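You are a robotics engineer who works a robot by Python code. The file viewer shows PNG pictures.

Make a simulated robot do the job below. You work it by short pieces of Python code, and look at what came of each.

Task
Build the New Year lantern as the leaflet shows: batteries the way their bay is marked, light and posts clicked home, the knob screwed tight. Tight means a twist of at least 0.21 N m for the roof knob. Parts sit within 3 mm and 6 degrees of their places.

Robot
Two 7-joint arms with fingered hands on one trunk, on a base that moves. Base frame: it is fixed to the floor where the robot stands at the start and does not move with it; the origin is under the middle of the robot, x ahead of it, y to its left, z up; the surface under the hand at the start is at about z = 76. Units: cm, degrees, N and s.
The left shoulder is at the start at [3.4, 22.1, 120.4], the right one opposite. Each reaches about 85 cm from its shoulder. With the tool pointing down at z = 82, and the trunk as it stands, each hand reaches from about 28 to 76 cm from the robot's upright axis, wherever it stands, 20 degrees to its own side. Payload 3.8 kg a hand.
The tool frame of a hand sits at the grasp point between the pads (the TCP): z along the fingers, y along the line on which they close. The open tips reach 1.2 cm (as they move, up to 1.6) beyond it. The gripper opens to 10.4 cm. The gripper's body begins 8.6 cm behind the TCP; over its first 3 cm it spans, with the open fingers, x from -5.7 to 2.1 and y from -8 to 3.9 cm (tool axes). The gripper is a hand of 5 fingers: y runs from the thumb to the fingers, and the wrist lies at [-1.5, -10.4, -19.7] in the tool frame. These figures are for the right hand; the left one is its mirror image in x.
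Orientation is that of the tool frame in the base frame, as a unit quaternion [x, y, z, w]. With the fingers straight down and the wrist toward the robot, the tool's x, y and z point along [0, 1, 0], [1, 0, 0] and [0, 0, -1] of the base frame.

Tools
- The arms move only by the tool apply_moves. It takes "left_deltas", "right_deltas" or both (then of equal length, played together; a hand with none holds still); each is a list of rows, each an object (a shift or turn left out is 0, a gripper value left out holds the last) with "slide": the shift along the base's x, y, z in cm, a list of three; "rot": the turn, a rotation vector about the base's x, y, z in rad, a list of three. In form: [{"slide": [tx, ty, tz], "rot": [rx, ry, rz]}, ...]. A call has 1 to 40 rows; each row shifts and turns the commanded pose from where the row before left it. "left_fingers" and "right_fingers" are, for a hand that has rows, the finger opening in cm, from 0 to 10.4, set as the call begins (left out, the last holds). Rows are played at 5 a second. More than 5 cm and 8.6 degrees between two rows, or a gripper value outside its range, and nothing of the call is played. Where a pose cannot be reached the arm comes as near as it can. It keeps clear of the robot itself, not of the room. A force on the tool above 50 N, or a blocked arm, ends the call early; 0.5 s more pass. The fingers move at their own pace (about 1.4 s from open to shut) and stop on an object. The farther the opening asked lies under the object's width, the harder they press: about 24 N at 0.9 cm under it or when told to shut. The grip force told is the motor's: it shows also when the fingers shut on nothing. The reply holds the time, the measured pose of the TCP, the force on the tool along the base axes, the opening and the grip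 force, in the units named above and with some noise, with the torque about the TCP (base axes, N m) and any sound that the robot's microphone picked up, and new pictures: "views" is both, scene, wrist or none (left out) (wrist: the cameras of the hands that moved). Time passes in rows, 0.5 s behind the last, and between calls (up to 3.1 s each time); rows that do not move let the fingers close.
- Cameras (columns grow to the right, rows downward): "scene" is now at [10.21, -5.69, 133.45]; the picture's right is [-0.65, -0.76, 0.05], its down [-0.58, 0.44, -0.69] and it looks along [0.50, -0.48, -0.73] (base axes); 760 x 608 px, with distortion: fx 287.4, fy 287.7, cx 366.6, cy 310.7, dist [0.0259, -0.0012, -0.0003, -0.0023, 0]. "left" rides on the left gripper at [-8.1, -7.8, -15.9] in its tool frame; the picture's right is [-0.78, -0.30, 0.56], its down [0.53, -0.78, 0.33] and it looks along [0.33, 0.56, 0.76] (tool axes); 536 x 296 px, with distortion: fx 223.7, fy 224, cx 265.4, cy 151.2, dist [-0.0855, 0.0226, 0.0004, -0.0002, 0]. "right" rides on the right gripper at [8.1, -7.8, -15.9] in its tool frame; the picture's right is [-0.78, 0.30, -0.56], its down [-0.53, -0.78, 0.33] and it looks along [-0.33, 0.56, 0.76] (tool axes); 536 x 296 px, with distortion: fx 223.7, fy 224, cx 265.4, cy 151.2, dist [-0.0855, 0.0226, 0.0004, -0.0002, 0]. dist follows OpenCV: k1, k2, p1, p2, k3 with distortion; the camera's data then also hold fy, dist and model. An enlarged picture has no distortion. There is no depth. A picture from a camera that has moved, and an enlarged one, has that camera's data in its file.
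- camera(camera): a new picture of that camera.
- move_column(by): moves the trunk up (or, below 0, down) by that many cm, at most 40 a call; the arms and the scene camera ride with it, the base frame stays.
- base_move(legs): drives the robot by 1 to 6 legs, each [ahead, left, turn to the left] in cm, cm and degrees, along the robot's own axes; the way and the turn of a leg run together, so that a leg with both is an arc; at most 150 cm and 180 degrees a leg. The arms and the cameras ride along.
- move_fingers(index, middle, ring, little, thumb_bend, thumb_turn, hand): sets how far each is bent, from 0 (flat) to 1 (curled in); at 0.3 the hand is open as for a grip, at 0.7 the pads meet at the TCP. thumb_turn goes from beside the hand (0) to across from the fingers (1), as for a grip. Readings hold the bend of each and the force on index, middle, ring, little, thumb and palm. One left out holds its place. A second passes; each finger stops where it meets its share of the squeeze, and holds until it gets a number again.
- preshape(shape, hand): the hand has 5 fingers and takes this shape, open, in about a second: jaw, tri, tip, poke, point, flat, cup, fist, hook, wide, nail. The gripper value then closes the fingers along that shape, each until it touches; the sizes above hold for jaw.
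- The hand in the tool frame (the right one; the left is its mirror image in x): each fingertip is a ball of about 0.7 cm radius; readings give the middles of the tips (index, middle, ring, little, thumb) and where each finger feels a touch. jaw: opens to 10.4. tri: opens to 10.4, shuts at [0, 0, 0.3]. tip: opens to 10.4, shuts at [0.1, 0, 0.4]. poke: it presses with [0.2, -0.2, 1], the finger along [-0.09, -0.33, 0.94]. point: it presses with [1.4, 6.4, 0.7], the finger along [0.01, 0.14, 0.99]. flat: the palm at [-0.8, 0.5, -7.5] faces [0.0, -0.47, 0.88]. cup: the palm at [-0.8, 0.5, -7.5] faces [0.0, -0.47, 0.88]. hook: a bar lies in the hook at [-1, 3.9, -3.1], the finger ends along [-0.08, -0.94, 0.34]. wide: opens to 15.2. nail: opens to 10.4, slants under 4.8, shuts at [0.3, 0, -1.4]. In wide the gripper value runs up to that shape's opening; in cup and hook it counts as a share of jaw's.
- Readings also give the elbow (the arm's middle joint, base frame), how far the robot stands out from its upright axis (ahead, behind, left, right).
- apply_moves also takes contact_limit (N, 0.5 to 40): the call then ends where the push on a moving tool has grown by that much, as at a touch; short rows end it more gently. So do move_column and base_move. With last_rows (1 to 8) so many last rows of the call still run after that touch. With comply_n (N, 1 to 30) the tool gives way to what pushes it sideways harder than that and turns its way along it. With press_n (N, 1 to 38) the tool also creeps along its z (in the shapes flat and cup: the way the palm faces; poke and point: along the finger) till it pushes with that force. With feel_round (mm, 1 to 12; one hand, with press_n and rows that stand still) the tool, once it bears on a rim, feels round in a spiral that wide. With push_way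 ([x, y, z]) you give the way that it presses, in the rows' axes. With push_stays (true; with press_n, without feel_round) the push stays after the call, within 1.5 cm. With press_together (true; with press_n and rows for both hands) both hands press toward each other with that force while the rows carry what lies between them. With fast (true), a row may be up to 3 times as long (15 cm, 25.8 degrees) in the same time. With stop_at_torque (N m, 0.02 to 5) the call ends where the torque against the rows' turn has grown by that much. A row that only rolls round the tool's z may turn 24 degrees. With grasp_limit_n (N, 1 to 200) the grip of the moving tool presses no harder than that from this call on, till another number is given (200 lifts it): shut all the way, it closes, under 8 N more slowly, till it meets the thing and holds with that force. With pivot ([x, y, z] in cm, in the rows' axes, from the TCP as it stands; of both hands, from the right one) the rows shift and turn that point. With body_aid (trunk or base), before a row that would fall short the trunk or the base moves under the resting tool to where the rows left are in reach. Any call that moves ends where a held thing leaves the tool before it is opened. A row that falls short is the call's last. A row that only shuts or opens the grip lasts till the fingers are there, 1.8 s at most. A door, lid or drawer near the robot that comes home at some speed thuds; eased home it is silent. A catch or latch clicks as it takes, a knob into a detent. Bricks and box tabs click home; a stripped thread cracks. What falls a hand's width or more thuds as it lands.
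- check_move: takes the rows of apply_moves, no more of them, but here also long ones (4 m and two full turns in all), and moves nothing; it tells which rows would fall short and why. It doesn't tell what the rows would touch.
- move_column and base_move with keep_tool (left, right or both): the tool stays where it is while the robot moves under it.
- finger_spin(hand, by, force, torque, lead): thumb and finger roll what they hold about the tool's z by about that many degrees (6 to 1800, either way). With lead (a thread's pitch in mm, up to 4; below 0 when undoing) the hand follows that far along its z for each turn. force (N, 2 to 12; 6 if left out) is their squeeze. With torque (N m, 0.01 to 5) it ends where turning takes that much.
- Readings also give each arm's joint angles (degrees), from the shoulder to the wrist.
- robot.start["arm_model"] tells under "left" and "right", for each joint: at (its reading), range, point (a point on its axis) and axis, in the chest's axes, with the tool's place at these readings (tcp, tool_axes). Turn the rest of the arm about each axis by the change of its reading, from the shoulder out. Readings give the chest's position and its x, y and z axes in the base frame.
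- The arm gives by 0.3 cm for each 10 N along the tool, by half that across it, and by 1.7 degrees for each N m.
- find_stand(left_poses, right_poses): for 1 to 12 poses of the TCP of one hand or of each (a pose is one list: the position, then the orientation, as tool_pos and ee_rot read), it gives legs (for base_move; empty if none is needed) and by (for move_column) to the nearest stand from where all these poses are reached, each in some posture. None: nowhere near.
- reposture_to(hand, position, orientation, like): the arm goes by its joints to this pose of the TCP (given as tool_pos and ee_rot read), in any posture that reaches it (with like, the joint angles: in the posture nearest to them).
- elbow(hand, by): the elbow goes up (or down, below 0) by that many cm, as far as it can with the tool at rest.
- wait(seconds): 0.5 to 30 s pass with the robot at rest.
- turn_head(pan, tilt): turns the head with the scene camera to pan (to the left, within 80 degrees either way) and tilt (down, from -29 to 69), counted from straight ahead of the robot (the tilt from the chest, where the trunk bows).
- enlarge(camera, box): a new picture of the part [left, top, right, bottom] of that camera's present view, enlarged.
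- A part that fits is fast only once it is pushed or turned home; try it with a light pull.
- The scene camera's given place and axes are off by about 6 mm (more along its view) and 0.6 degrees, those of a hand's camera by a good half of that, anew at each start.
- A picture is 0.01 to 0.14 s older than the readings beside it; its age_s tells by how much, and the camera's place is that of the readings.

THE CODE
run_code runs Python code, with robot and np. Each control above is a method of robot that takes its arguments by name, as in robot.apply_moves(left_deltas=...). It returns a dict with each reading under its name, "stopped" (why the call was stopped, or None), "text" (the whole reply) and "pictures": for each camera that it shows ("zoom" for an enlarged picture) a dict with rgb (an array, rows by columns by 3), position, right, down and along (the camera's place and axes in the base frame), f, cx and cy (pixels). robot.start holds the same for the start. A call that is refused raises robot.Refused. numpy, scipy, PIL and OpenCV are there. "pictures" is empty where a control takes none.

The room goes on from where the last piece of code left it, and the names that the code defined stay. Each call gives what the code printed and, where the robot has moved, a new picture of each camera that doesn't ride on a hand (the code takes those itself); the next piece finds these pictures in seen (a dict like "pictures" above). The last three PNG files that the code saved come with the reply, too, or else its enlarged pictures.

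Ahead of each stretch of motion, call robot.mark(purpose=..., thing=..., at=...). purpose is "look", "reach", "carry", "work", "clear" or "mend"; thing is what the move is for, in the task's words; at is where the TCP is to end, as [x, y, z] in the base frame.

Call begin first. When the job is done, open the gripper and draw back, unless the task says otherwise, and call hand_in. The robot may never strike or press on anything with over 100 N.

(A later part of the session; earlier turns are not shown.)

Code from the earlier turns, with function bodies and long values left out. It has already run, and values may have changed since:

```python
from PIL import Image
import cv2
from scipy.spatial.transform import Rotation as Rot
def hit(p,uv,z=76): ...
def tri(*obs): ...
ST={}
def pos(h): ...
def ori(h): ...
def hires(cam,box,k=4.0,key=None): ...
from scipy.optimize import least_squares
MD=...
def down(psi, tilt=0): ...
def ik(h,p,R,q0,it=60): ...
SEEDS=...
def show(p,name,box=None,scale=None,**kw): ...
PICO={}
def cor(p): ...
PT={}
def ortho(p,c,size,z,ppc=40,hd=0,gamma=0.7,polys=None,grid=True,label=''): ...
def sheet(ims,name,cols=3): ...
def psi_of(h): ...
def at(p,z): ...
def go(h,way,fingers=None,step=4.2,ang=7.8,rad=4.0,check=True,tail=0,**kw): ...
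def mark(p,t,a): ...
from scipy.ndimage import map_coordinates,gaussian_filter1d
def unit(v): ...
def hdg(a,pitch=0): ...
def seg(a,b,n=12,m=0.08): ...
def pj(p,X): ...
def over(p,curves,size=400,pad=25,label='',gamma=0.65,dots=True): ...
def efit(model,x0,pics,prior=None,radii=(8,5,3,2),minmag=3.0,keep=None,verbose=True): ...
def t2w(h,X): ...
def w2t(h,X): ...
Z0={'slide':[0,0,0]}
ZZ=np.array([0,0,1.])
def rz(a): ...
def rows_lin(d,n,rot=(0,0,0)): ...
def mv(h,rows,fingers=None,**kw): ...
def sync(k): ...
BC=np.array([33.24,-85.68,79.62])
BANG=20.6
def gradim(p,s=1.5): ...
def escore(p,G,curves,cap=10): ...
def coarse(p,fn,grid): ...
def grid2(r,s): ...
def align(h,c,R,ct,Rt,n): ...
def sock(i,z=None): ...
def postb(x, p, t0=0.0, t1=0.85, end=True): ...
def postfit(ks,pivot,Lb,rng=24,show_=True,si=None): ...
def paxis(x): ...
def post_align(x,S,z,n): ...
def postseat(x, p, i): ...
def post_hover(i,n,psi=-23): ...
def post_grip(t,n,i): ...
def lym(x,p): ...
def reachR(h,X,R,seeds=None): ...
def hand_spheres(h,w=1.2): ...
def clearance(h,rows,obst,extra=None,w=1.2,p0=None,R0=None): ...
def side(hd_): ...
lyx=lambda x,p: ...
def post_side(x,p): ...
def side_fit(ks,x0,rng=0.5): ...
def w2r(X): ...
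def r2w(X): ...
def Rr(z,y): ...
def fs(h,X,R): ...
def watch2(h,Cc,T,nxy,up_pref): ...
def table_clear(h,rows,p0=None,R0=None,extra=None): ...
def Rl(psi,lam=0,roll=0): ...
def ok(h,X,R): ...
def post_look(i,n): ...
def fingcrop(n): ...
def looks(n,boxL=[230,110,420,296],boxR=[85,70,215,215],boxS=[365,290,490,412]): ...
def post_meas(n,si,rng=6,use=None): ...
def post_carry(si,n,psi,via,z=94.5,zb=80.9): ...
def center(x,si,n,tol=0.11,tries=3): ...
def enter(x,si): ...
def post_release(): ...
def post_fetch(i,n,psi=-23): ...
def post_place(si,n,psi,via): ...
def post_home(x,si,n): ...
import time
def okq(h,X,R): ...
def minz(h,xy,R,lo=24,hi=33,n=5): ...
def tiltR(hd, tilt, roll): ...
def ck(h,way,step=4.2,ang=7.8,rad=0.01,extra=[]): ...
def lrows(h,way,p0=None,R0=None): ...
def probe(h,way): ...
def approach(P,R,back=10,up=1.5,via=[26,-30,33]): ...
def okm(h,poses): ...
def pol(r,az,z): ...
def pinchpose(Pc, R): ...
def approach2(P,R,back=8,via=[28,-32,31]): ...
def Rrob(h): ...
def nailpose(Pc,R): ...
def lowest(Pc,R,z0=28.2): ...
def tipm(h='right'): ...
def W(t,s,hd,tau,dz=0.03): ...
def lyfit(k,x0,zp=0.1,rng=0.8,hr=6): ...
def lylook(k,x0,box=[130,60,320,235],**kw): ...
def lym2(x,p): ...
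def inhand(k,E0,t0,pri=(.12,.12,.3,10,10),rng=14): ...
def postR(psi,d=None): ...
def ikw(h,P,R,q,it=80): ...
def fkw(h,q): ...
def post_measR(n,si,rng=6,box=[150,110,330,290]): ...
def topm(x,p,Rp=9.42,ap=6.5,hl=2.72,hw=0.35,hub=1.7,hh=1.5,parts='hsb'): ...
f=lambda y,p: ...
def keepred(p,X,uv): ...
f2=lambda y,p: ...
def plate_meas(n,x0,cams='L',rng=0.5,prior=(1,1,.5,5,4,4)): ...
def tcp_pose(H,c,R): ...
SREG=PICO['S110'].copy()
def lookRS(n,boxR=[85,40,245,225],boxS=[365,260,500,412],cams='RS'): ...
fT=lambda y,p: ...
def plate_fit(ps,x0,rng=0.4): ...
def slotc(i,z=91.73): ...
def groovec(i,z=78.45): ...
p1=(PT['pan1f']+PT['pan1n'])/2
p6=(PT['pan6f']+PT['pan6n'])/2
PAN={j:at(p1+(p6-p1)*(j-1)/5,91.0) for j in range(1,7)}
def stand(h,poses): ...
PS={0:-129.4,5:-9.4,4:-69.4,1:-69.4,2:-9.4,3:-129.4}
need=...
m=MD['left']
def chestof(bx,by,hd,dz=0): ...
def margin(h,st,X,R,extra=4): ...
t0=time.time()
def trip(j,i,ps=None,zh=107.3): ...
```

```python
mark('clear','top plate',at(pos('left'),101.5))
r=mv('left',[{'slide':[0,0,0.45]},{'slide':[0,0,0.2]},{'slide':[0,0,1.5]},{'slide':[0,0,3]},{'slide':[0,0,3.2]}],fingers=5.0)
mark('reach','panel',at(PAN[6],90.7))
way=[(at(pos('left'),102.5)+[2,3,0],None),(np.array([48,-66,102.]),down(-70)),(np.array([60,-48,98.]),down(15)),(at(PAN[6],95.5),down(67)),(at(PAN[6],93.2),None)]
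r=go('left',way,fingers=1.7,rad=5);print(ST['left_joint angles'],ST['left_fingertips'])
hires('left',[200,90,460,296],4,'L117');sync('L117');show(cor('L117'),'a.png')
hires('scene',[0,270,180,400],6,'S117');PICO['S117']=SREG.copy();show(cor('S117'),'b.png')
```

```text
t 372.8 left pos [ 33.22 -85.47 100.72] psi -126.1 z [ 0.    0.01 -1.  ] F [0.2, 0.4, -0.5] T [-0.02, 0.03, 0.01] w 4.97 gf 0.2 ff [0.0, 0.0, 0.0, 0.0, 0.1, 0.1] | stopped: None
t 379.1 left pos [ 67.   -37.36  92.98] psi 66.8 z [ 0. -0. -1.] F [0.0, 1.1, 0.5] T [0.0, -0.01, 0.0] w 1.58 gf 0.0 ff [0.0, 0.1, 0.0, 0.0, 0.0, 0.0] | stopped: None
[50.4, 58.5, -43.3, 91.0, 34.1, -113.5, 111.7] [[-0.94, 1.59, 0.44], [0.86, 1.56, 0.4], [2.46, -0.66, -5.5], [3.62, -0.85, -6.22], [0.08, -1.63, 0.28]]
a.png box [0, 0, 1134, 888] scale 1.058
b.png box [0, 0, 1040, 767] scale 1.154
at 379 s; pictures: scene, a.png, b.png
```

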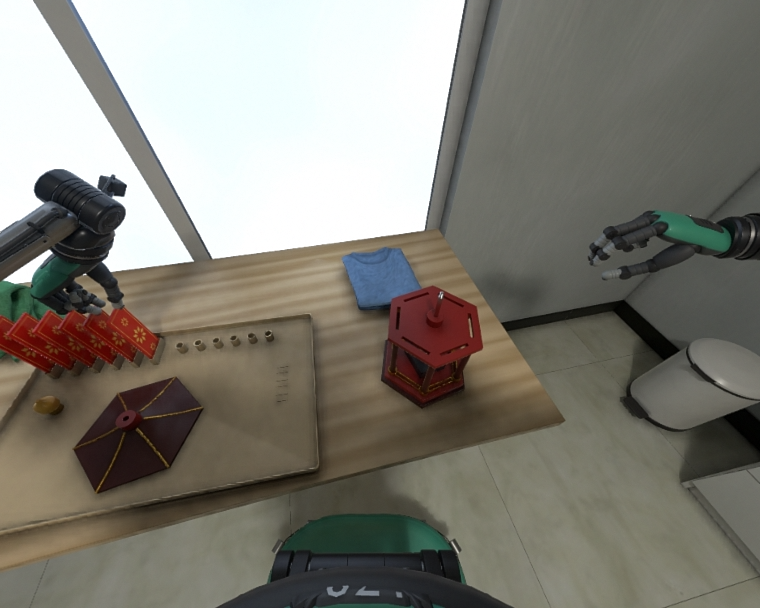

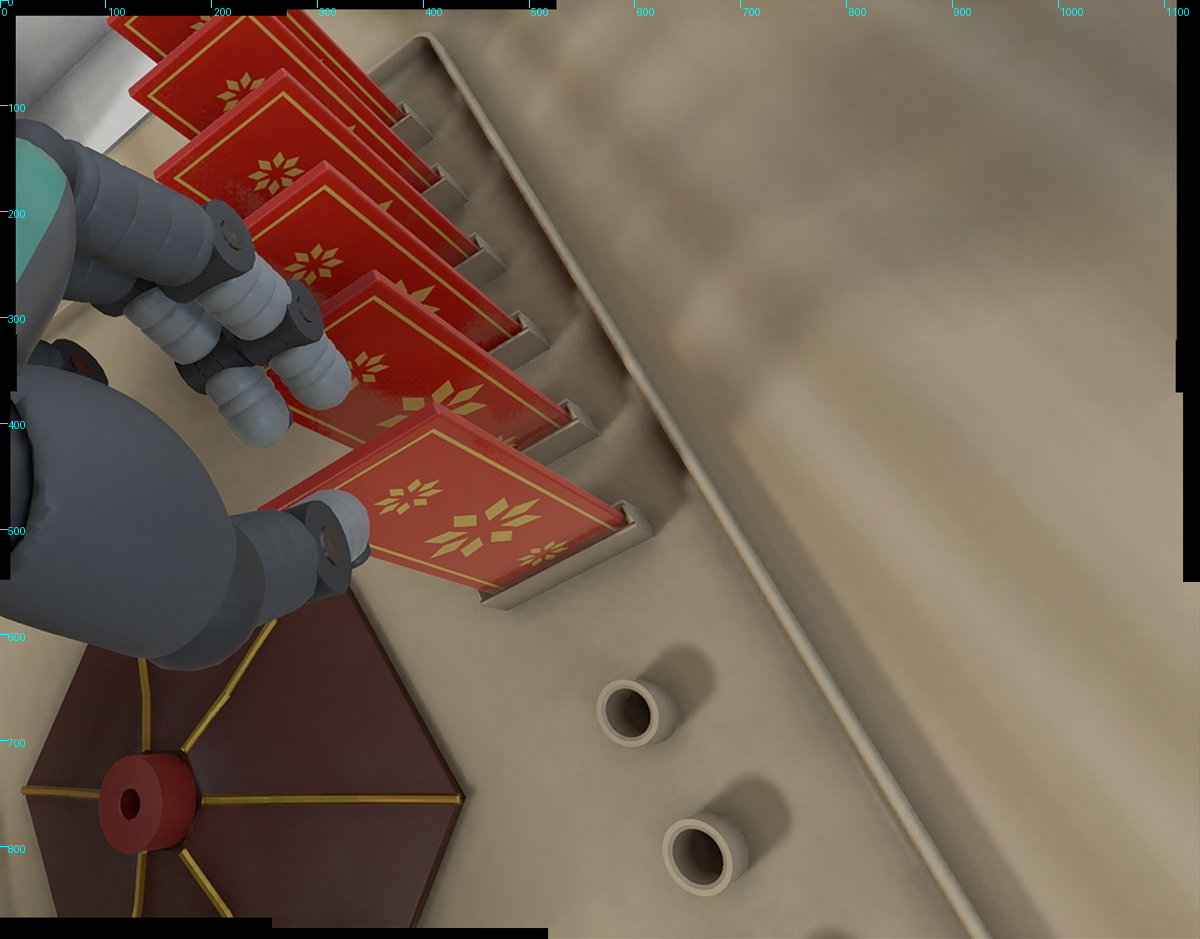

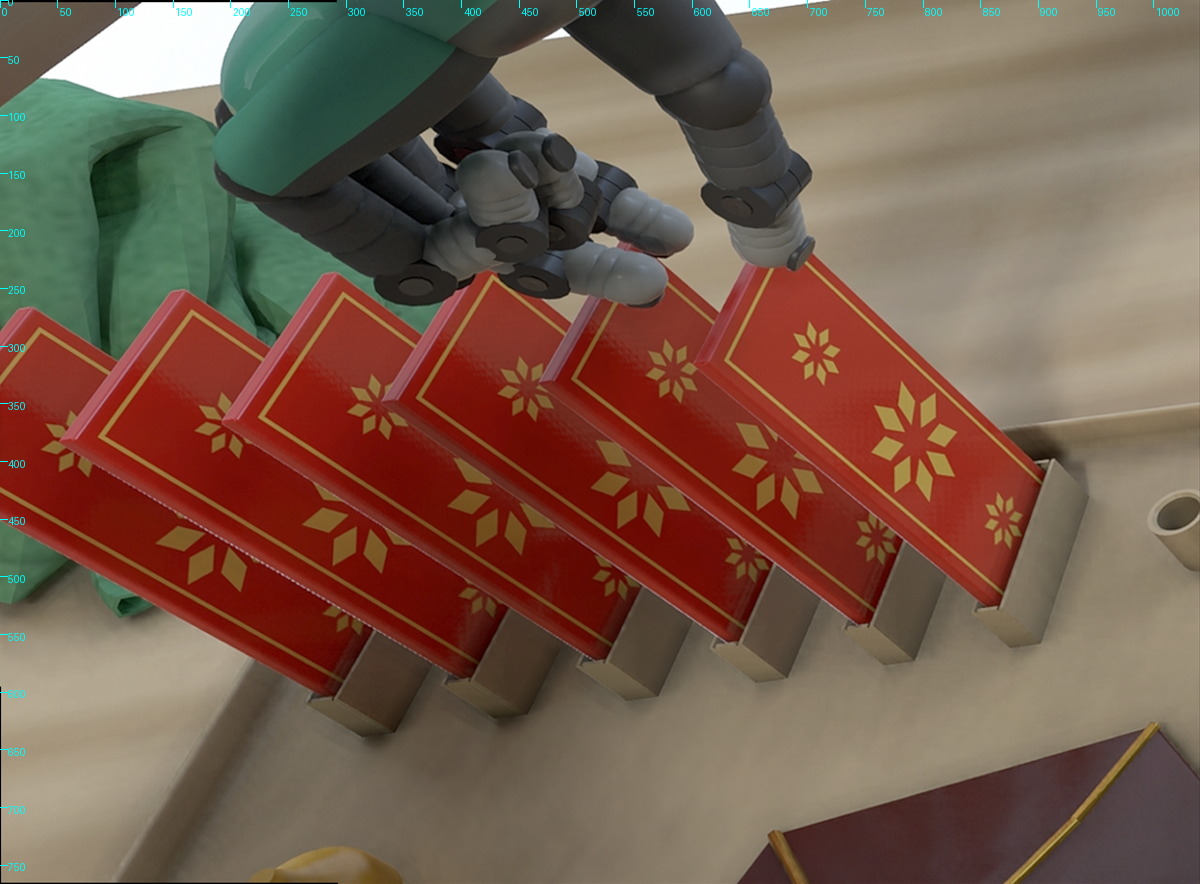

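```python
PH_=14.6
# pose: top centre xyz, heading of the face normal, tilt about the width axis, tilt about the normal ; local x=normal, y=width, z=up
def ppose(x): return np.array(x[:3]),rz(x[3])*Rot.from_euler('yx',[x[4],x[5]],degrees=True)
def pbox(x,p,W,T,h0=0.0,h1=12.0):
    c_,R_=ppose(x);L=lambda v:c_+R_.apply(v);o=R_.inv().apply(p['position']-c_);s=np.sign(o[0]);u=np.sign(o[1]);a=T/2;b=W/2
    out=[seg(L([-s*a,-b,0]),L([-s*a,b,0]),14),seg(L([s*a,-b,0]),L([s*a,b,0]),14),seg(L([s*a,-u*b,-h0]),L([s*a,-u*b,-h1]),24),seg(L([-s*a if abs(o[1])>b else s*a,u*b,-h0]),L([-s*a if abs(o[1])>b else s*a,u*b,-h1]),24)]
    return out
ps=[cor('L117'),cor('S117')]
tn=tri((ps[0],(261/1.058,508/1.058)),(ps[1],(703/1.154,362/1.154)));print(tn,hit(ps[0],(442/1.058,404/1.058),91.0),hit(ps[0],(261/1.058,508/1.058),91.0),hit(ps[1],(703/1.154,362/1.154),91.0))
x0=np.r_[PAN[6],67,0,0,5.2,0.4]
f=lambda y,p:pbox(y[:6],p,y[6],y[7])
Gs=[gradim(p) for p in ps]
x0=max([x0+[a*hdg(67)[0]+b*hdg(-23)[0],a*hdg(67)[1]+b*hdg(-23)[1],0,0,np.degrees(a/13)*k,0,0,0] for a in np.arange(-.8,.81,.06) for b in np.arange(-.5,.51,.1) for k in (1,)],key=lambda y:sum(escore(p,G,f(y,p)) for p,G in zip(ps,Gs)))
y=efit(f,x0,ps,prior=[1,1,.5,5,5,3,.3,.1],radii=(6,4,3,2));sheet([over(p,f(y,p),750) for p in ps],'a.png',2)
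def rect(p,x,T=0.4,ppc=60,W=6,H=15.4):
    c_,R_=ppose(x);s=np.sign(R_.inv().apply(p['position']-c_)[0]);w,h=int(W*ppc),int(H*ppc);cs=[(0,0),(w,0),(w,h),(0,h)]
    X=np.array([c_+R_.apply([s*T/2,s*(u-w/2)/ppc,0.4-v/ppc]) for u,v in cs])
    return cv2.warpPerspective(p['rgb'],cv2.getPerspectiveTransform(np.float32(cs),np.float32(pj(p,X))),(w,h),flags=cv2.INTER_CUBIC|cv2.WARP_INVERSE_MAP)
sheet([Image.fromarray(rect(p,y[:6],y[7])) for p in ps],'b.png',2)
```

```text
(array([ 64.96, -35.97,  90.98]), [0.04, 0.04]) [ 69.7  -38.06  91.  ] [ 64.96 -35.92  91.  ] [ 64.91 -36.02  91.  ]
fit 66.97 -37.15 90.89 67.32 -0.36 0.30 5.19 0.35 | sd 0.03 0.02 0.03 0.30 0.21 0.26 0.04 0.02 | med px 0.45 n 131
at 379 s; pictures: a.png, b.png
```

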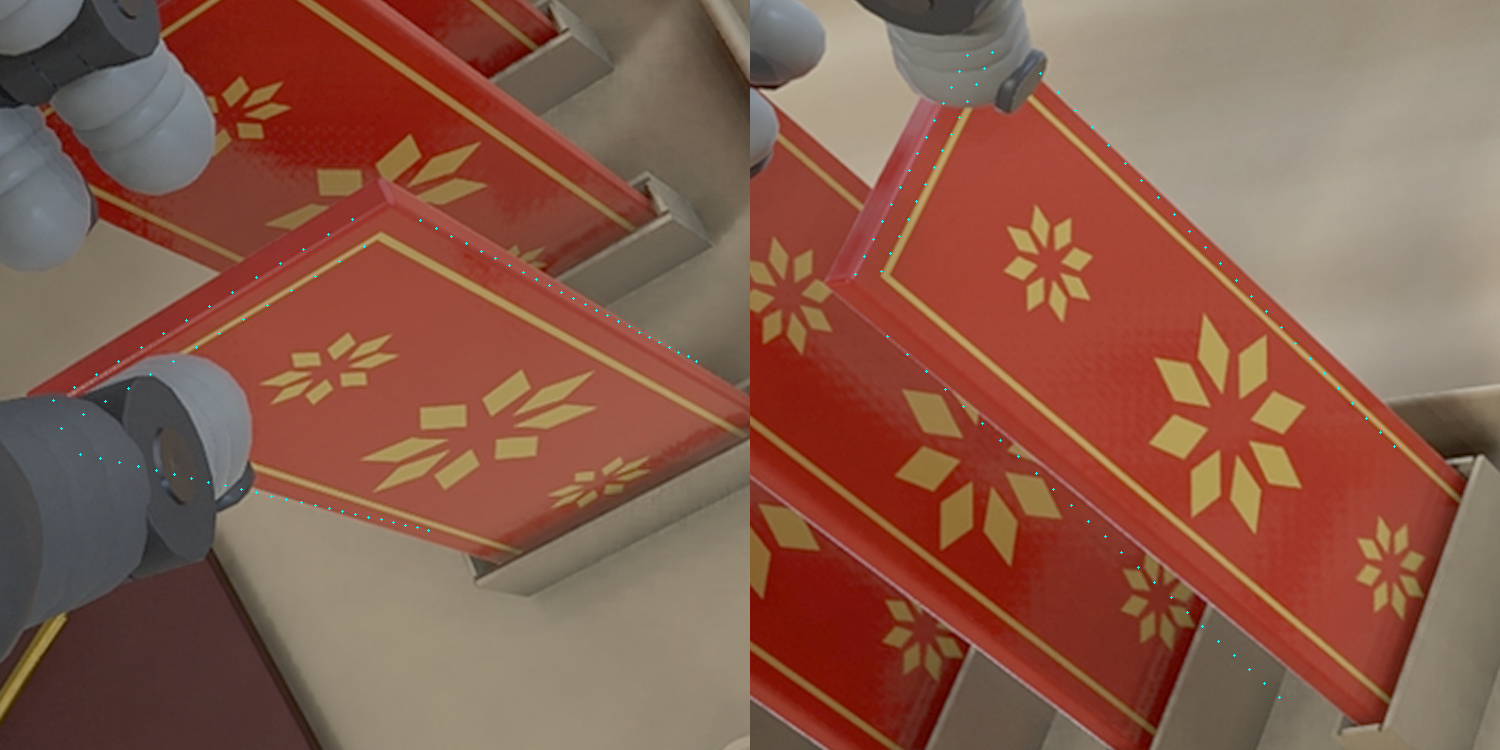

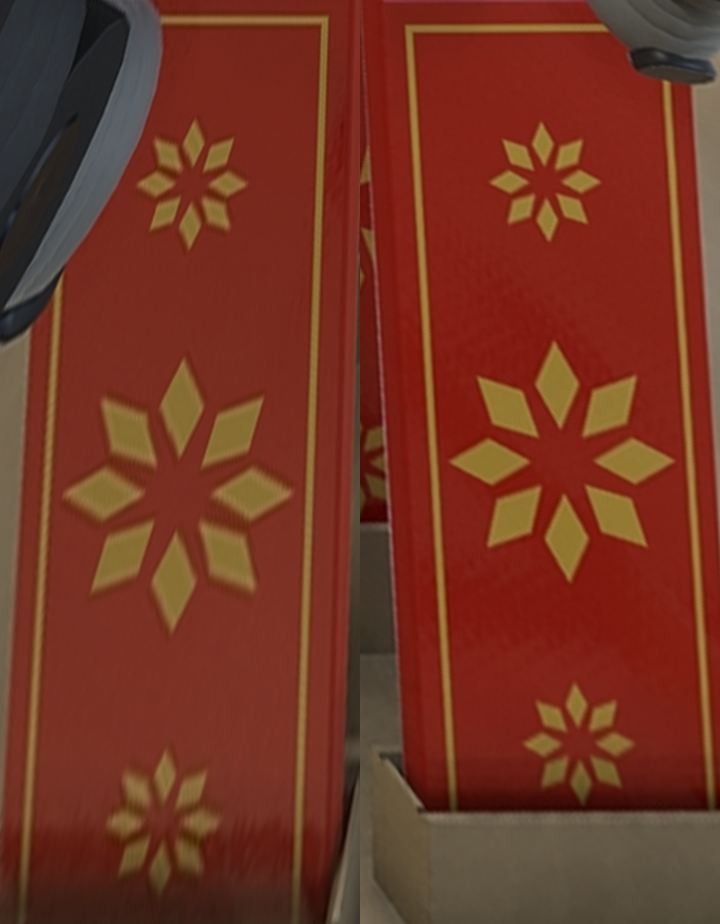

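```python
def unrect(p,x,u,v,T,ppc=60,w=360):
    c_,R_=ppose(x);s=np.sign(R_.inv().apply(p['position']-c_)[0]);return pj(p,(c_+R_.apply([s*T/2,s*(u-w/2)/ppc,0.4-v/ppc]))[None])[0]
FL=[]
for a,b in (((192,184),(545-360,182)),((178,494),(562-360,462)),((164,821),(579-360,744))):
    X,e_=tri((ps[0],unrect(ps[0],y[:6],*a,y[7])),(ps[1],unrect(ps[1],y[:6],*b,y[7])));FL.append(X);print(X,e_)
up=unit(FL[0]-FL[2]);print(up,np.linalg.norm(FL[0]-FL[2])/2,up@hdg(67),up@hdg(157))
PP=dict(Hc=7.3,ds=4.4,Rb=1.85,Rs=0.93,ri=0.3,rm=0.62,hw=0.19,fw=2.15,ft=0.38,lw=0.06,W=5.15,T=0.38)
def ppat(x,p,P=None,hmax=14.6,hmin=0,edges=False):
    P=P or PP;c_,R_=ppose(x);o=R_.inv().apply(p['position']-c_);s=np.sign(o[0]);M=R_.as_matrix();a=s*P['T']/2;cur=[]
    def S(u0,v0,u1,v1,n,w=a):
        t=np.linspace(0.12,0.88,n)[:,None] if n<6 else np.linspace(0.04,0.96,n)[:,None]
        cur.append(c_+(np.array([w,u0,-v0])*(1-t)+np.array([w,u1,-v1])*t)@M.T)
    for hc,R in ((P['Hc']-P['ds'],P['Rs']),(P['Hc'],P['Rb']),(P['Hc']+P['ds'],P['Rs'])):
        if hc+R*0.5>hmax or hc-R*0.5<hmin: continue
        for k in range(8):
            cs,sn=np.cos(k*np.pi/4),np.sin(k*np.pi/4);q=[(R*(r*cs-t*sn),hc+R*(r*sn+t*cs)) for r,t in((P['ri'],0),(P['rm'],P['hw']),(1,0),(P['rm'],-P['hw']))]
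            for i in range(4): S(*q[i],*q[(i+1)%4],3 if R>1.2 else 2)
    v0=max(P['ft'],hmin);v1=min(2*P['Hc']-P['ft'],hmax)
    for d in(-P['lw'],P['lw']):
        for u in(-1,1): S(u*(P['fw']+d),v0,u*(P['fw']+d),v1,20)
        if hmin<P['ft']: S(-P['fw'],P['ft']+d,P['fw'],P['ft']+d,10)
        if hmax>2*P['Hc']-P['ft']: S(-P['fw'],2*P['Hc']-P['ft']+d,P['fw'],2*P['Hc']-P['ft']+d,10)
    return cur
def goldmap(p):
    if '_gm' not in p:
        im=p['rgb'].astype(np.float32)+1;r_,g_,b_=im[...,0],im[...,1],im[...,2]
        m_=np.clip(((g_-b_)/(r_+10)-0.08)/0.2,0,1)*np.clip((g_/r_-0.5)/0.15,0,1);p['_gm']=m_
    return p['_gm']
def keepgold(p,X,uv):
    if '_gk' not in p: p['_gk']=cv2.dilate((goldmap(p)>0.5).astype(np.uint8),np.ones((7,7),np.uint8))
    h,w=p['_gk'].shape;return p['_gk'][np.clip(uv[:,1].astype(int),0,h-1),np.clip(uv[:,0].astype(int),0,w-1)].astype(float)
nrm=unit(hdg(67)-up*(up@hdg(67)));top=FL[1]+up*7.3+nrm*0.19
x0=np.r_[top,67,np.degrees(np.arcsin(up@hdg(67))),-np.degrees(np.arcsin(up@hdg(157)))];print(x0,ppose(x0)[1].apply(ZZ))
names=['ds','Rb','Rs','ri','rm','hw','fw','ft','lw']
f=lambda y,p:ppat(y[:6],p,dict(PP,**dict(zip(names,y[6:]))),hmax=12.3)
y=efit(f,np.r_[x0,[PP[k] for k in names]],ps,prior=[1,1,1,5,5,5,.3,.2,.1,.1,.1,.05,.2,.3,.02],radii=(5,4,3,2,2),keep=keepgold)
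PP.update(zip(names,y[6:]));sheet([over(p,f(y,p),750) for p in ps],'a.png',2)
sheet([Image.fromarray(rect(p,y[:6],0.38)) for p in ps]+[Image.fromarray((goldmap(ps[0])*255).astype(np.uint8)).convert('RGB')],'b.png',3)
```

```text
[ 67.07 -37.31  88.17] [0.03, 0.03]
[ 66.99 -37.51  83.79] [0.03, 0.03]
[ 66.91 -37.71  79.43] [0.03, 0.03]
[0.02 0.05 1.  ] 4.376092463534275 0.04883851948816511 0.0019484900493155763
[ 67.19 -37.    91.07  67.     2.8   -0.11] [0.02 0.05 1.  ]
fit 67.17 -36.98 91.11 67.45 2.83 0.00 4.37 1.91 0.96 0.25 0.63 0.19 2.13 0.48 0.06 | sd 0.01 0.01 0.01 0.18 0.10 0.09 0.01 0.04 0.03 0.02 0.02 0.01 0.01 0.02 0.01 | med px 0.26 n 613
at 379 s; pictures: a.png
```

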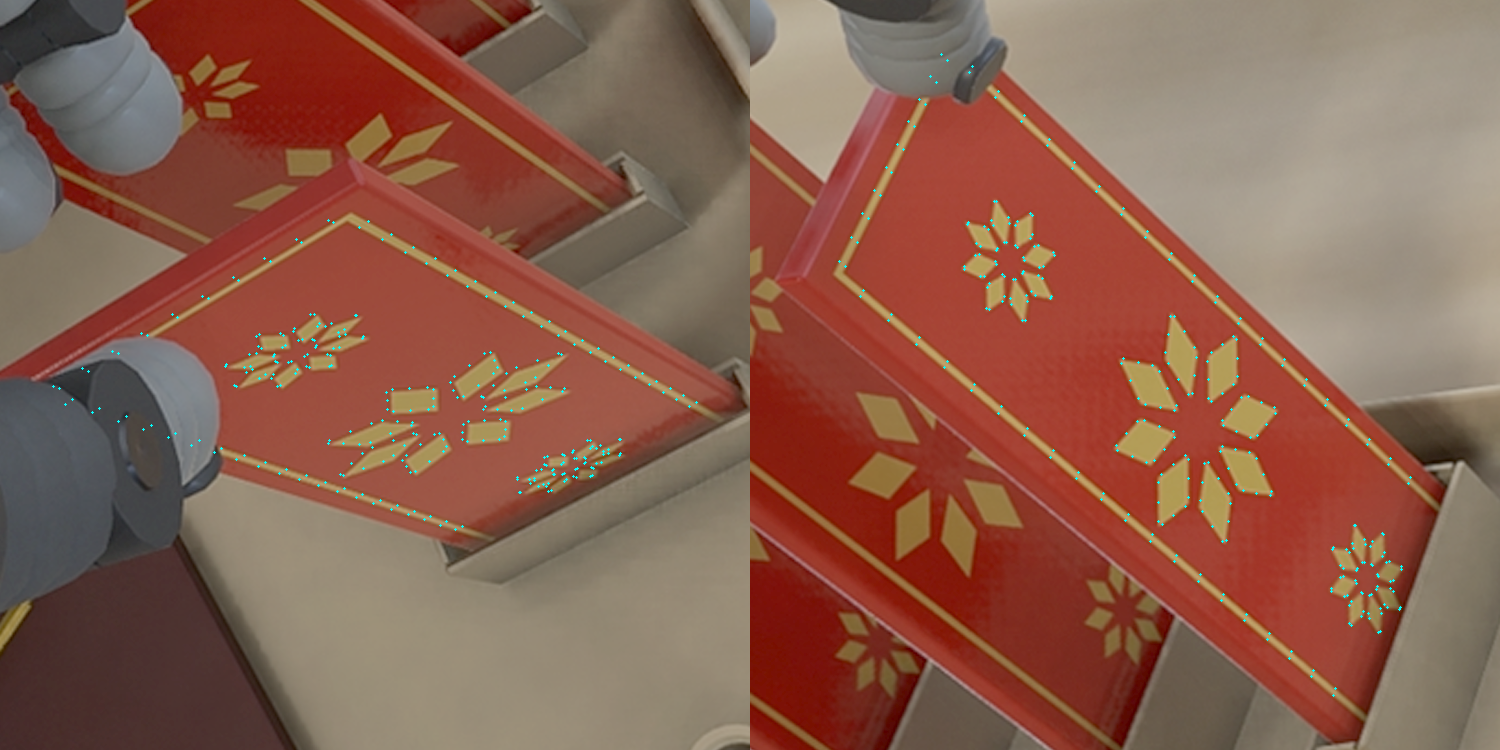

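```python
xp=y[:6].copy()
def f(z,p):
    c_,R_=ppose(xp);x=xp.copy();x[:3]=c_+R_.apply([(z[1]-0.38)/2,0,z[2]]);return pbox(x,p,z[0],z[1],0.3,11.5)
z=efit(f,[5.1,0.38,0],ps,prior=[.3,.1,.3],radii=(5,3,2))
sheet([over(p,f(z,p),750) for p in ps],'a.png',2)
ims=[ortho('R107',groovec(2),(3,7),zz,ppc=110,hd=BANG+150+90,label='R107 side2 z%.2f'%zz) for zz in (79.2,)]+[ortho('S101',groovec(2),(3,7),79.2,ppc=110,hd=BANG+150+90,label='S101')]+[ortho('L71',groovec(1),(3,7),79.2,ppc=110,hd=BANG+90+90,label='L71 side1')]+[ortho('R110',groovec(3),(3,7),79.2,ppc=110,hd=BANG+210+90,label='R110 side3')]
sheet(ims,'c.png',4)
```

```text
fit 5.09 0.37 -0.07 | sd 0.03 0.02 0.02 | med px 0.27 n 136
at 379 s; pictures: a.png, c.png
```

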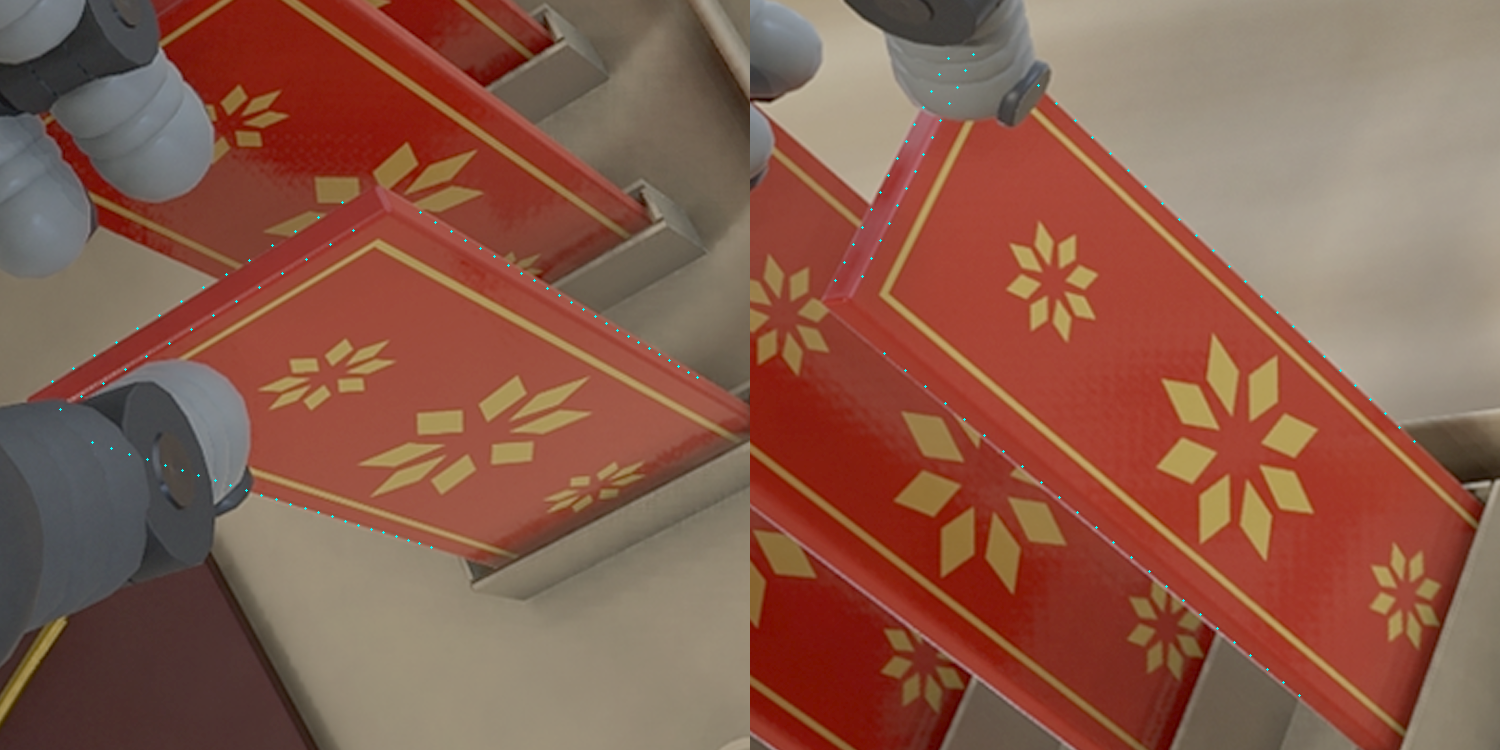

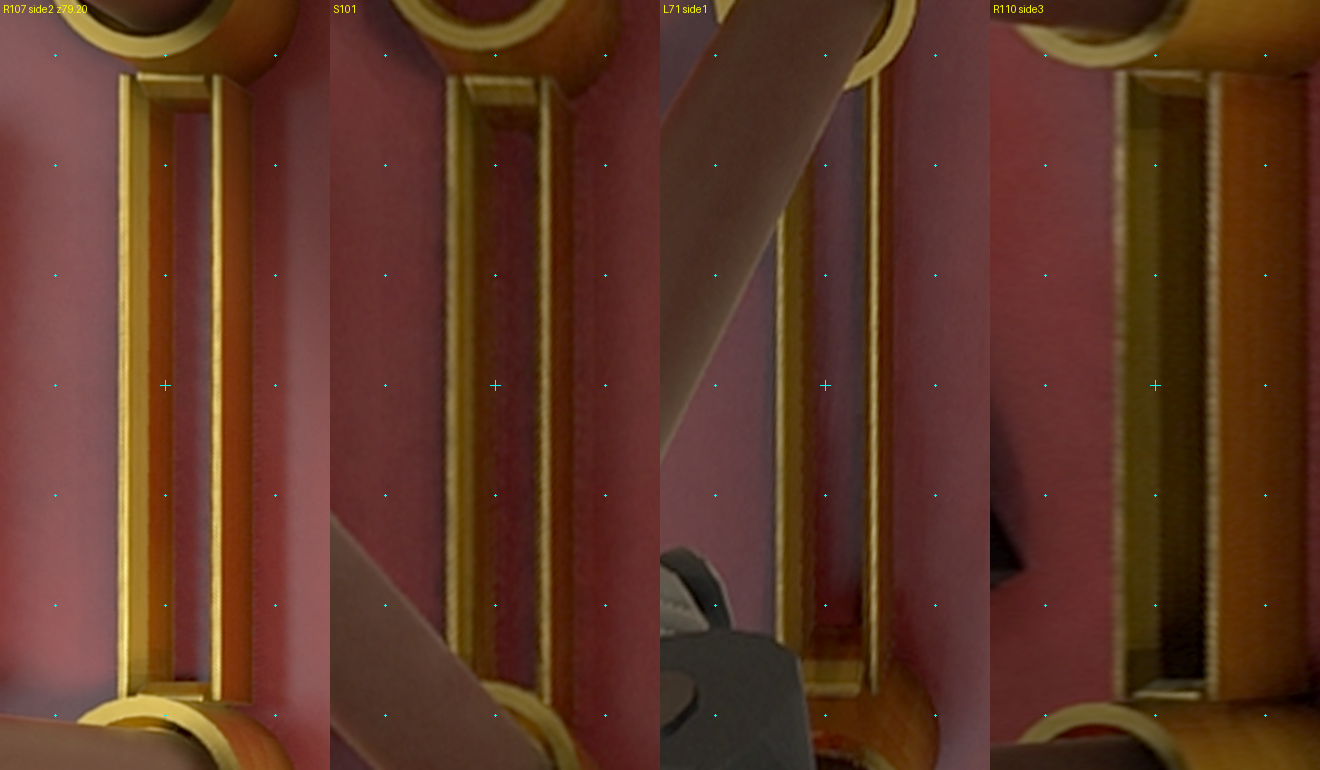

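```python
PP.update(Hc=7.25,ft=0.43,W=5.09,T=0.38);PHT=14.5
xp[:3]-=ppose(xp)[1].apply([0,0,0.05])
def pscore(p,x,**kw):
    # gold at the petals' middles, none beside them
    if '_gb' not in p: p['_gb']=cv2.GaussianBlur(goldmap(p),(0,0),1.5)
    c_,R_=ppose(x);s=np.sign(R_.inv().apply(p['position']-c_)[0]);Q=PQ[(PQ[:,1]<kw.get('hmax',15))&(PQ[:,1]>kw.get('hmin',-1))]
    uv=pj(p,c_+R_.apply(np.c_[np.full(len(Q),s*PP['T']/2),Q[:,0],-Q[:,1]]))
    return (map_coordinates(p['_gb'],[uv[:,1],uv[:,0]],order=1,mode='constant')*Q[:,2]).sum()
PQ=[]
for hc,R in ((PP['Hc']-PP['ds'],PP['Rs']),(PP['Hc'],PP['Rb']),(PP['Hc']+PP['ds'],PP['Rs'])):
    for k in range(8):
        for r_,a,w in ((0.5,0,1),(0.72,0,1),(0.85,22.5,-1),(1.12,22.5,-0.5)): PQ.append((R*r_*np.cos(np.radians(45*k+a)),hc+R*r_*np.sin(np.radians(45*k+a)),w))
    PQ.append((0,hc,-2))
for v in np.linspace(0.6,13.9,14): PQ+=[(PP['fw'],v,1),(-PP['fw'],v,1)]
for u in np.linspace(-1.8,1.8,5): PQ+=[(u,PP['ft'],1),(u,PHT-PP['ft'],1)]
PQ=np.array(PQ)
from scipy.optimize import minimize
def pan_fit(ps,x0,gen,prior=(.5,.5,.3,4,5,5),hr={},name='a.png',extra=[],size=700):
    kws=[hr.get(p['cam'],{}) for p in ps]
    sc=lambda x:sum(pscore(p,x,**k) for p,k in zip(ps,kws))
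    cand=sorted(((sc(x),i,x) for i,x in enumerate(gen)),key=lambda t:-t[0])[:4]
    stp=np.array([.08,.08,.08,1,.5,.5]);best=None
    for s_,_,x in cand:
        o=minimize(lambda d:-sc(x+d*stp)+0.5*(((x+d*stp-x0)/np.array(prior))**2).sum(),np.zeros(6),method='Nelder-Mead',options=dict(initial_simplex=np.vstack([np.zeros(6),np.eye(6)]),maxfev=350,xatol=.05,fatol=.05))
        if best is None or o.fun<best[0]: best=(o.fun,x+o.x*stp)
    f=lambda x,p:ppat(x,p,**hr.get(p['cam'],{}))
    x=efit(f,best[1],ps,prior=prior,radii=(3,2,2),keep=keepgold)
    print('scores',[round(pscore(p,x,**k)) for p,k in zip(ps,kws)])
    if name: sheet([over(p,f(x,p)+[pbot(x)]+extra,size) for p in ps],name,len(ps))
    return x
def pbot(x):
    c_,R_=ppose(x);a,b=PP['T']/2,PP['W']/2;C=[c_+R_.apply([i*a,j*b,-PHT]) for i,j in((1,1),(1,-1),(-1,-1),(-1,1))]
    return np.vstack([seg(C[0],C[1],12),seg(C[2],C[3],12)])
def pfoot(x): c_,R_=ppose(x);return c_+R_.apply([0,0,-PHT])
def pvec(c_,R_):
    n=R_.apply([1,0,0]);hd_=np.degrees(np.arctan2(n[1],n[0]))
    o=least_squares(lambda a:(ppose(np.r_[0,0,0,a])[1].inv()*R_).as_rotvec(),[hd_,0,0]).x;return np.r_[c_,o]
def phold(x):
    global PHD
    c_,R_=ppose(x);PHD=(w2t('left',c_),ori('left').inv()*R_);print('top in tool',PHD[0],'foot in tool',w2t('left',pfoot(x)),'normal',PHD[1].apply([1,0,0]))
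def pheld(): return pvec(t2w('left',PHD[0]),ori('left')*PHD[1])
def gen_tilt(x0,r=8,st=0.6,r2=3,sh=0.3):
    n=hdg(x0[3])
    return [x0+np.r_[n*a,0,t1,t2] for a in np.arange(-sh,sh+.01,0.1) for t1 in np.arange(-r,r+.01,st) for t2 in np.arange(-r2,r2+.01,1.0)]
def pan_grip(xp,n):
    t=w2t('left',xp[:3]);d=ori('left').apply([t[0],t[1]+0.03,t[2]+0.22])
    r=mv('left',rows_lin(d*[.8,.8,.3],1)+rows_lin(d*[.2,.2,.7],3),contact_limit=2)
    if r['stopped']: raise SystemExit
    r=mv('left',[Z0]*4,fingers=0.0,grasp_limit_n=9);print(ST['left_touch'],ST['left_fingertips'])
    hires('left',[220,110,420,296],5,'L%sg'%n);sync('L%sg'%n)
    x=pan_fit([cor('L%sg'%n)],xp,gen_tilt(xp,r=4,r2=1,sh=0.4),prior=(.3,.3,.1,3,4,2),hr={'left':dict(hmax=12.3)});phold(x);return x
x=pan_grip(xp,118)
```

```text
t 380.3 left pos [ 67.06 -36.92  90.85] psi 66.8 z [ 0. -0. -1.] F [0.4, -0.6, 1.0] T [0.04, -0.02, -0.02] w 1.58 gf 0.1 ff [0.1, 0.1, 0.1, 0.1, 0.0, 0.0] | stopped: None
t 382.0 left pos [ 67.08 -36.93  90.83] psi 66.8 z [ 0. -0. -1.] F [0.6, 0.2, 0.3] T [-0.03, -0.03, -0.01] w 0.03 gf 9.1 ff [4.9, 3.8, 0.0, 0.0, 8.7, 0.0] | stopped: None
[[-0.94, 0.2, 0.4], [0.84, 0.25, 0.3], None, None, [-0.03, -0.28, 0.26]] [[-0.88, 0.73, 0.5], [0.79, 0.68, 0.44], [2.45, -0.64, -6.18], [3.55, -0.71, -6.84], [0.04, -0.67, 0.32]]
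fit 67.15 -36.94 91.10 66.86 3.07 -0.14 | sd 0.02 0.04 0.07 0.22 0.09 0.09 | med px 0.24 n 287
scores [58]
top in tool [-0.01  0.03 -0.2 ] foot in tool [-0.03 -0.77 14.27] normal [0.   1.   0.06]
at 382 s; pictures: scene, a.png
```

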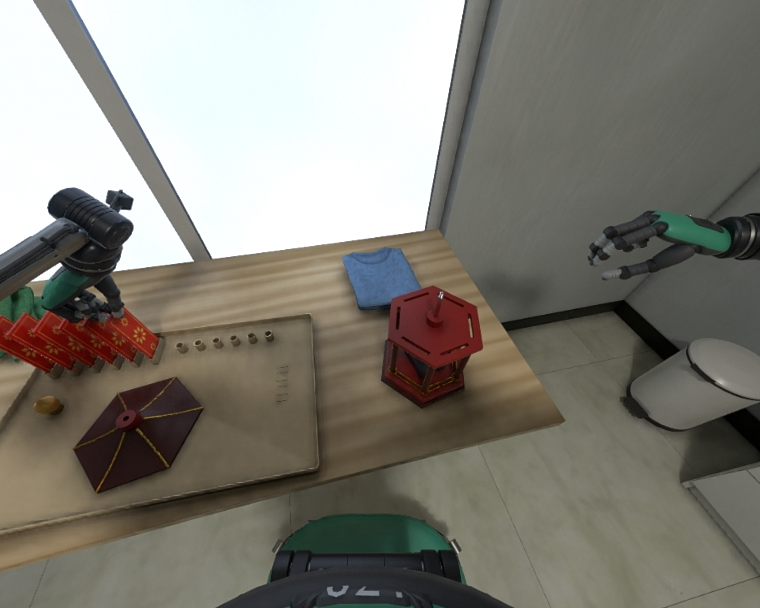

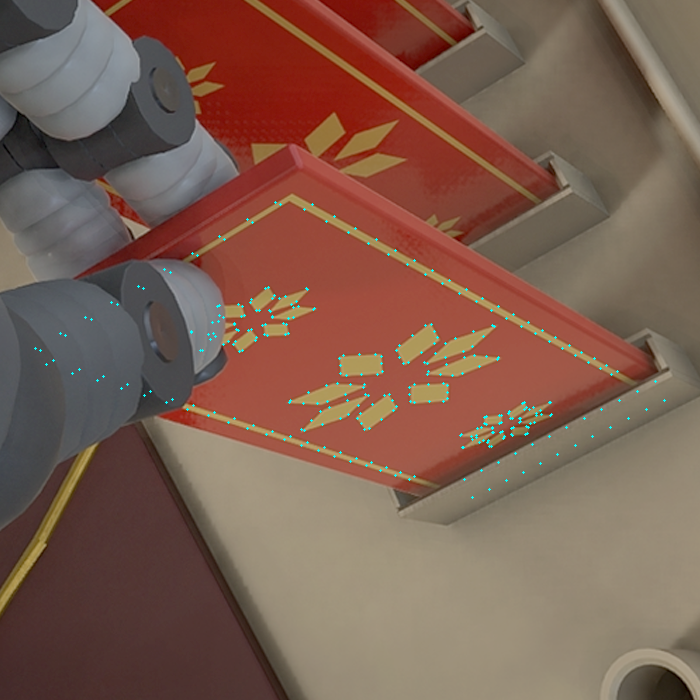

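```python
PLX=np.r_[33.30,-85.73,91.73,20.52,0,0]
def slotc(i,z=91.73): return at(at(PLX[:2],0)+6.49*hdg(PLX[3]+30+60*i),z)
def slotcurves(i):
    c_=slotc(i);n=hdg(PLX[3]+30+60*i);t=hdg(PLX[3]+120+60*i)
    return [seg(c_+n*s*0.32-t*2.73,c_+n*s*0.32+t*2.73,12) for s in(1,-1)]+[seg(c_+t*s*2.73-n*.32,c_+t*s*2.73+n*.32,3) for s in(1,-1)]
def pan_target(i,zf):
    hd_=PLX[3]+30+60*i;hd_=hd_ if abs((hd_-PS[i]+180)%360-180)<90 else hd_+180
    return at(slotc(i),zf+PHT),rz(hd_)
def pan_carry(i,via=[],zf=92.5):
    Pt,Rt=tcp_pose(PHD,*pan_target(i,zf));p=pos('left');up=ppose(pheld())[1].apply(ZZ);ps0=psi_of('left') if False else 67;d=PS[i]-67
    mark('carry','panel',at(Pt,93))
    way=[(p+up*2.4,None),(p+up*4.5+hdg(-113)*2.5,None),(np.array([57,-52,102.]),down(67+d*0.36)),(np.array([47,-69,108.]),down(67+d*0.72))]+[(at(v,108),None) for v in via]+[(at(Pt,Pt[2]+0.9),Rt),(Pt,None)]
    r=go('left',way,step=3.8,ang=7.5,rad=4,tail=1);print(ST['left_touch'],ST['left_joint angles'])
    if r['stopped']: raise SystemExit
def regplate(k,pri=(.25,.25,.25,.5,.5,.3)):
    PICO[k]=np.zeros(6);p=cor(k);o=p['position'];curves=fT(PLX,p)
    g=coarse(p,lambda g:[c-[g[0],g[1],0] for c in curves],grid2(0.6,0.05));x0=np.r_[0,0,0,g,0]
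    def mod(x,p_):
        R=Rot.from_rotvec(np.radians(x[:3])).inv();return [o+R.apply(c-o-x[3:]) for c in curves]
    print(k,end=' regplate ');PICO[k]=efit(mod,x0,[p],prior=pri,radii=(5,3,2),keep=keepred);sync(k)
def pan_meas(n,i,cams='LRS',gen=None,rt=6,hr={},extra=None,boxL=[215,110,430,296],boxR=[85,0,260,225],boxS=[365,200,520,412]):
    hires('left',boxL,5,'L%s'%n);regplate('L%s'%n);ps=[cor('L%s'%n)]
    ps+=lookRS(n,boxR,boxS,cams)
    x0=pheld();x=pan_fit(ps,x0,gen or gen_tilt(x0,r=rt,r2=min(2,rt),sh=0.2),hr=hr,extra=extra or slotcurves(i),size=560);phold(x)
    nn=hdg(PLX[3]+30+60*i);tt=hdg(PLX[3]+120+60*i);f=pfoot(x)
    print('foot-slot: out %.2f along %.2f z %.2f | yaw %.2f tilt %.2f %.2f'%((f-slotc(i))@nn,(f-slotc(i))@tt,f[2],(x[3]-PLX[3]-30-60*i+90)%180-90,x[4],x[5]));return x
pan_carry(0)
x=pan_meas(119,0)
```

```text
t 388.5 left pos [ 37.22 -80.56 106.88] psi -129.4 z [-0.03 -0.04 -1.  ] F [0.0, 0.6, -0.1] T [0.04, 0.03, 0.02] w 0.03 gf 8.3 ff [4.7, 3.6, 0.0, 0.0, 8.3, 0.0] | stopped: None
[[-0.97, 0.22, 0.43], [0.93, 0.36, 0.42], None, None, [-0.06, -0.17, 0.34]] [75.6, 19.3, -55.1, 87.8, 92.9, -83.5, -35.1]
L119 regplate fit 0.00 0.00 -0.02 0.01 -0.05 -0.11 | sd 0.15 0.16 0.10 0.10 0.07 0.07 | med px 0.26 n 209
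R119 reg fit -0.02 -0.18 -0.04 0.12 0.12 -0.02 | sd 0.09 0.10 0.08 0.08 0.08 0.09 | med px 0.24 n 131
fit 37.42 -80.50 107.00 -131.94 0.87 -0.49 | sd 0.01 0.01 0.01 0.16 0.05 0.06 | med px 0.25 n 609
scores [63, 59, 0]
top in tool [-0.01  0.02 -0.2 ] foot in tool [-0.12 -1.   14.26] normal [-0.04  1.    0.07]
foot-slot: out 0.39 along 0.26 z 92.50 | yaw -2.46 tilt 0.87 -0.49
at 388 s; pictures: scene, a.png
```

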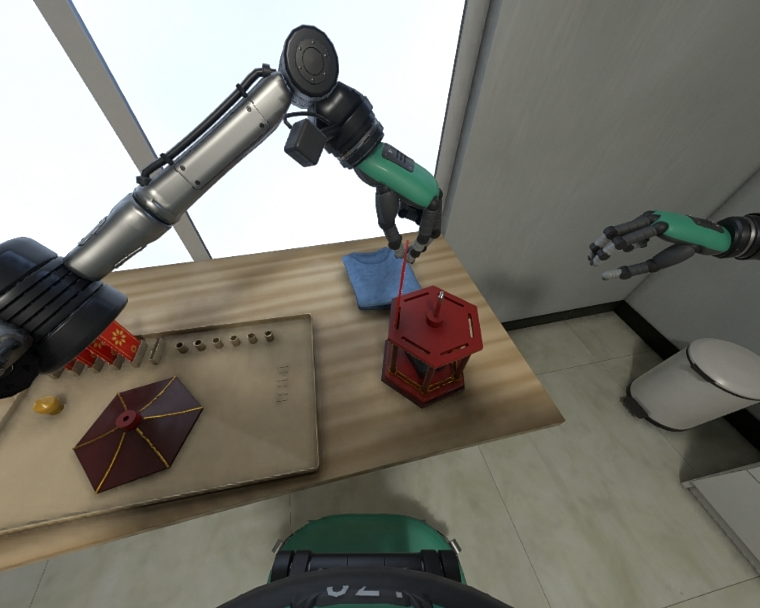

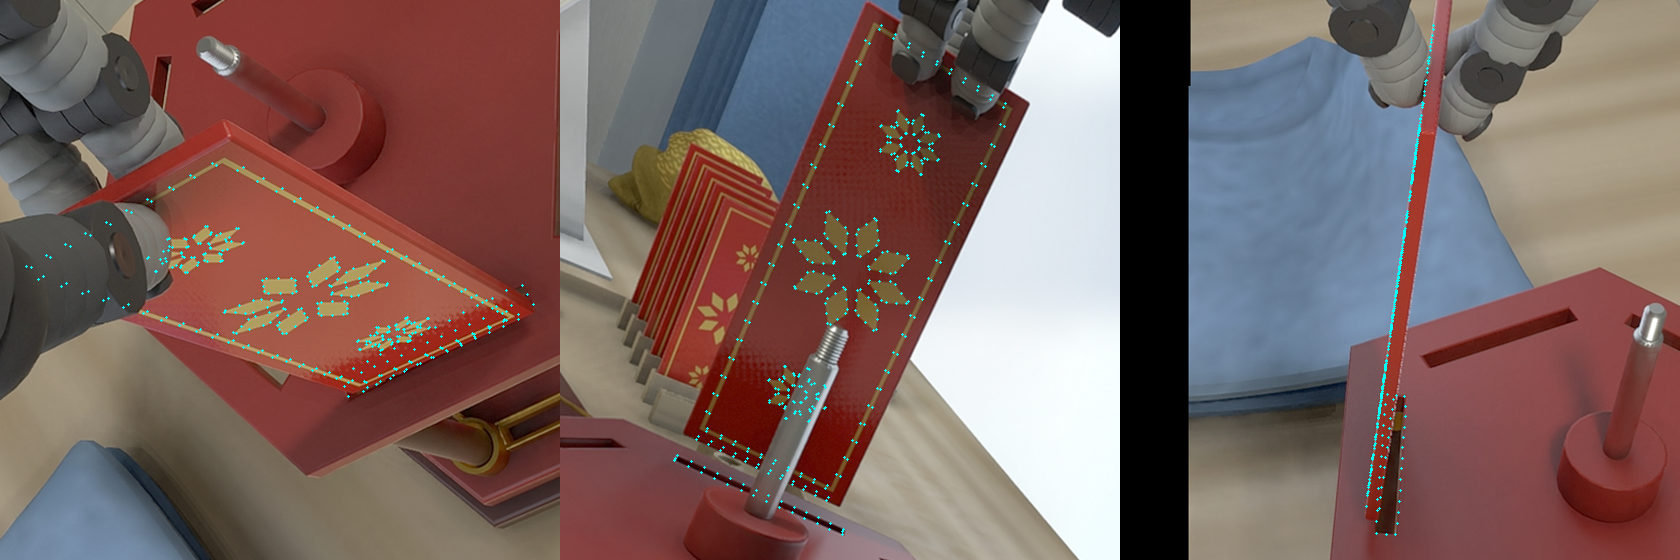

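```python
def pan_align(x,i,zf,n=3,tail=2,gain=1.0):
    c_,R_=ppose(x);ct,Rt=pan_target(i,zf)
    return mv('left',align('left',c_,R_,ct,Rt,n)+[Z0]*tail,contact_limit=3)
r=pan_align(x,0,91.98)
x=pan_meas(120,0,cams='LR',rt=1.2)
```

```text
t 389.6 left pos [ 37.26 -80.73 106.25] psi -127.3 z [-0.03 -0.06 -1.  ] F [-0.8, -0.6, -0.7] T [0.01, 0.02, 0.03] w 0.03 gf 9.5 ff [4.8, 3.7, 0.1, 0.1, 8.4, 0.0] | stopped: None
L120 regplate fit 0.01 -0.03 -0.07 -0.06 -0.08 -0.16 | sd 0.14 0.15 0.09 0.09 0.07 0.07 | med px 0.26 n 218
R120 reg fit -0.02 -0.17 -0.04 0.13 0.11 -0.02 | sd 0.09 0.10 0.08 0.08 0.08 0.09 | med px 0.25 n 132
fit 37.41 -80.80 106.37 -130.00 -0.34 0.07 | sd 0.01 0.01 0.01 0.17 0.05 0.06 | med px 0.25 n 598
scores [61, 58]
top in tool [-0.    0.02 -0.2 ] foot in tool [-0.15 -0.95 14.27] normal [-0.05  1.    0.07]
foot-slot: out -0.16 along -0.06 z 91.87 | yaw -0.52 tilt -0.34 0.07
at 390 s; pictures: scene, a.png
```

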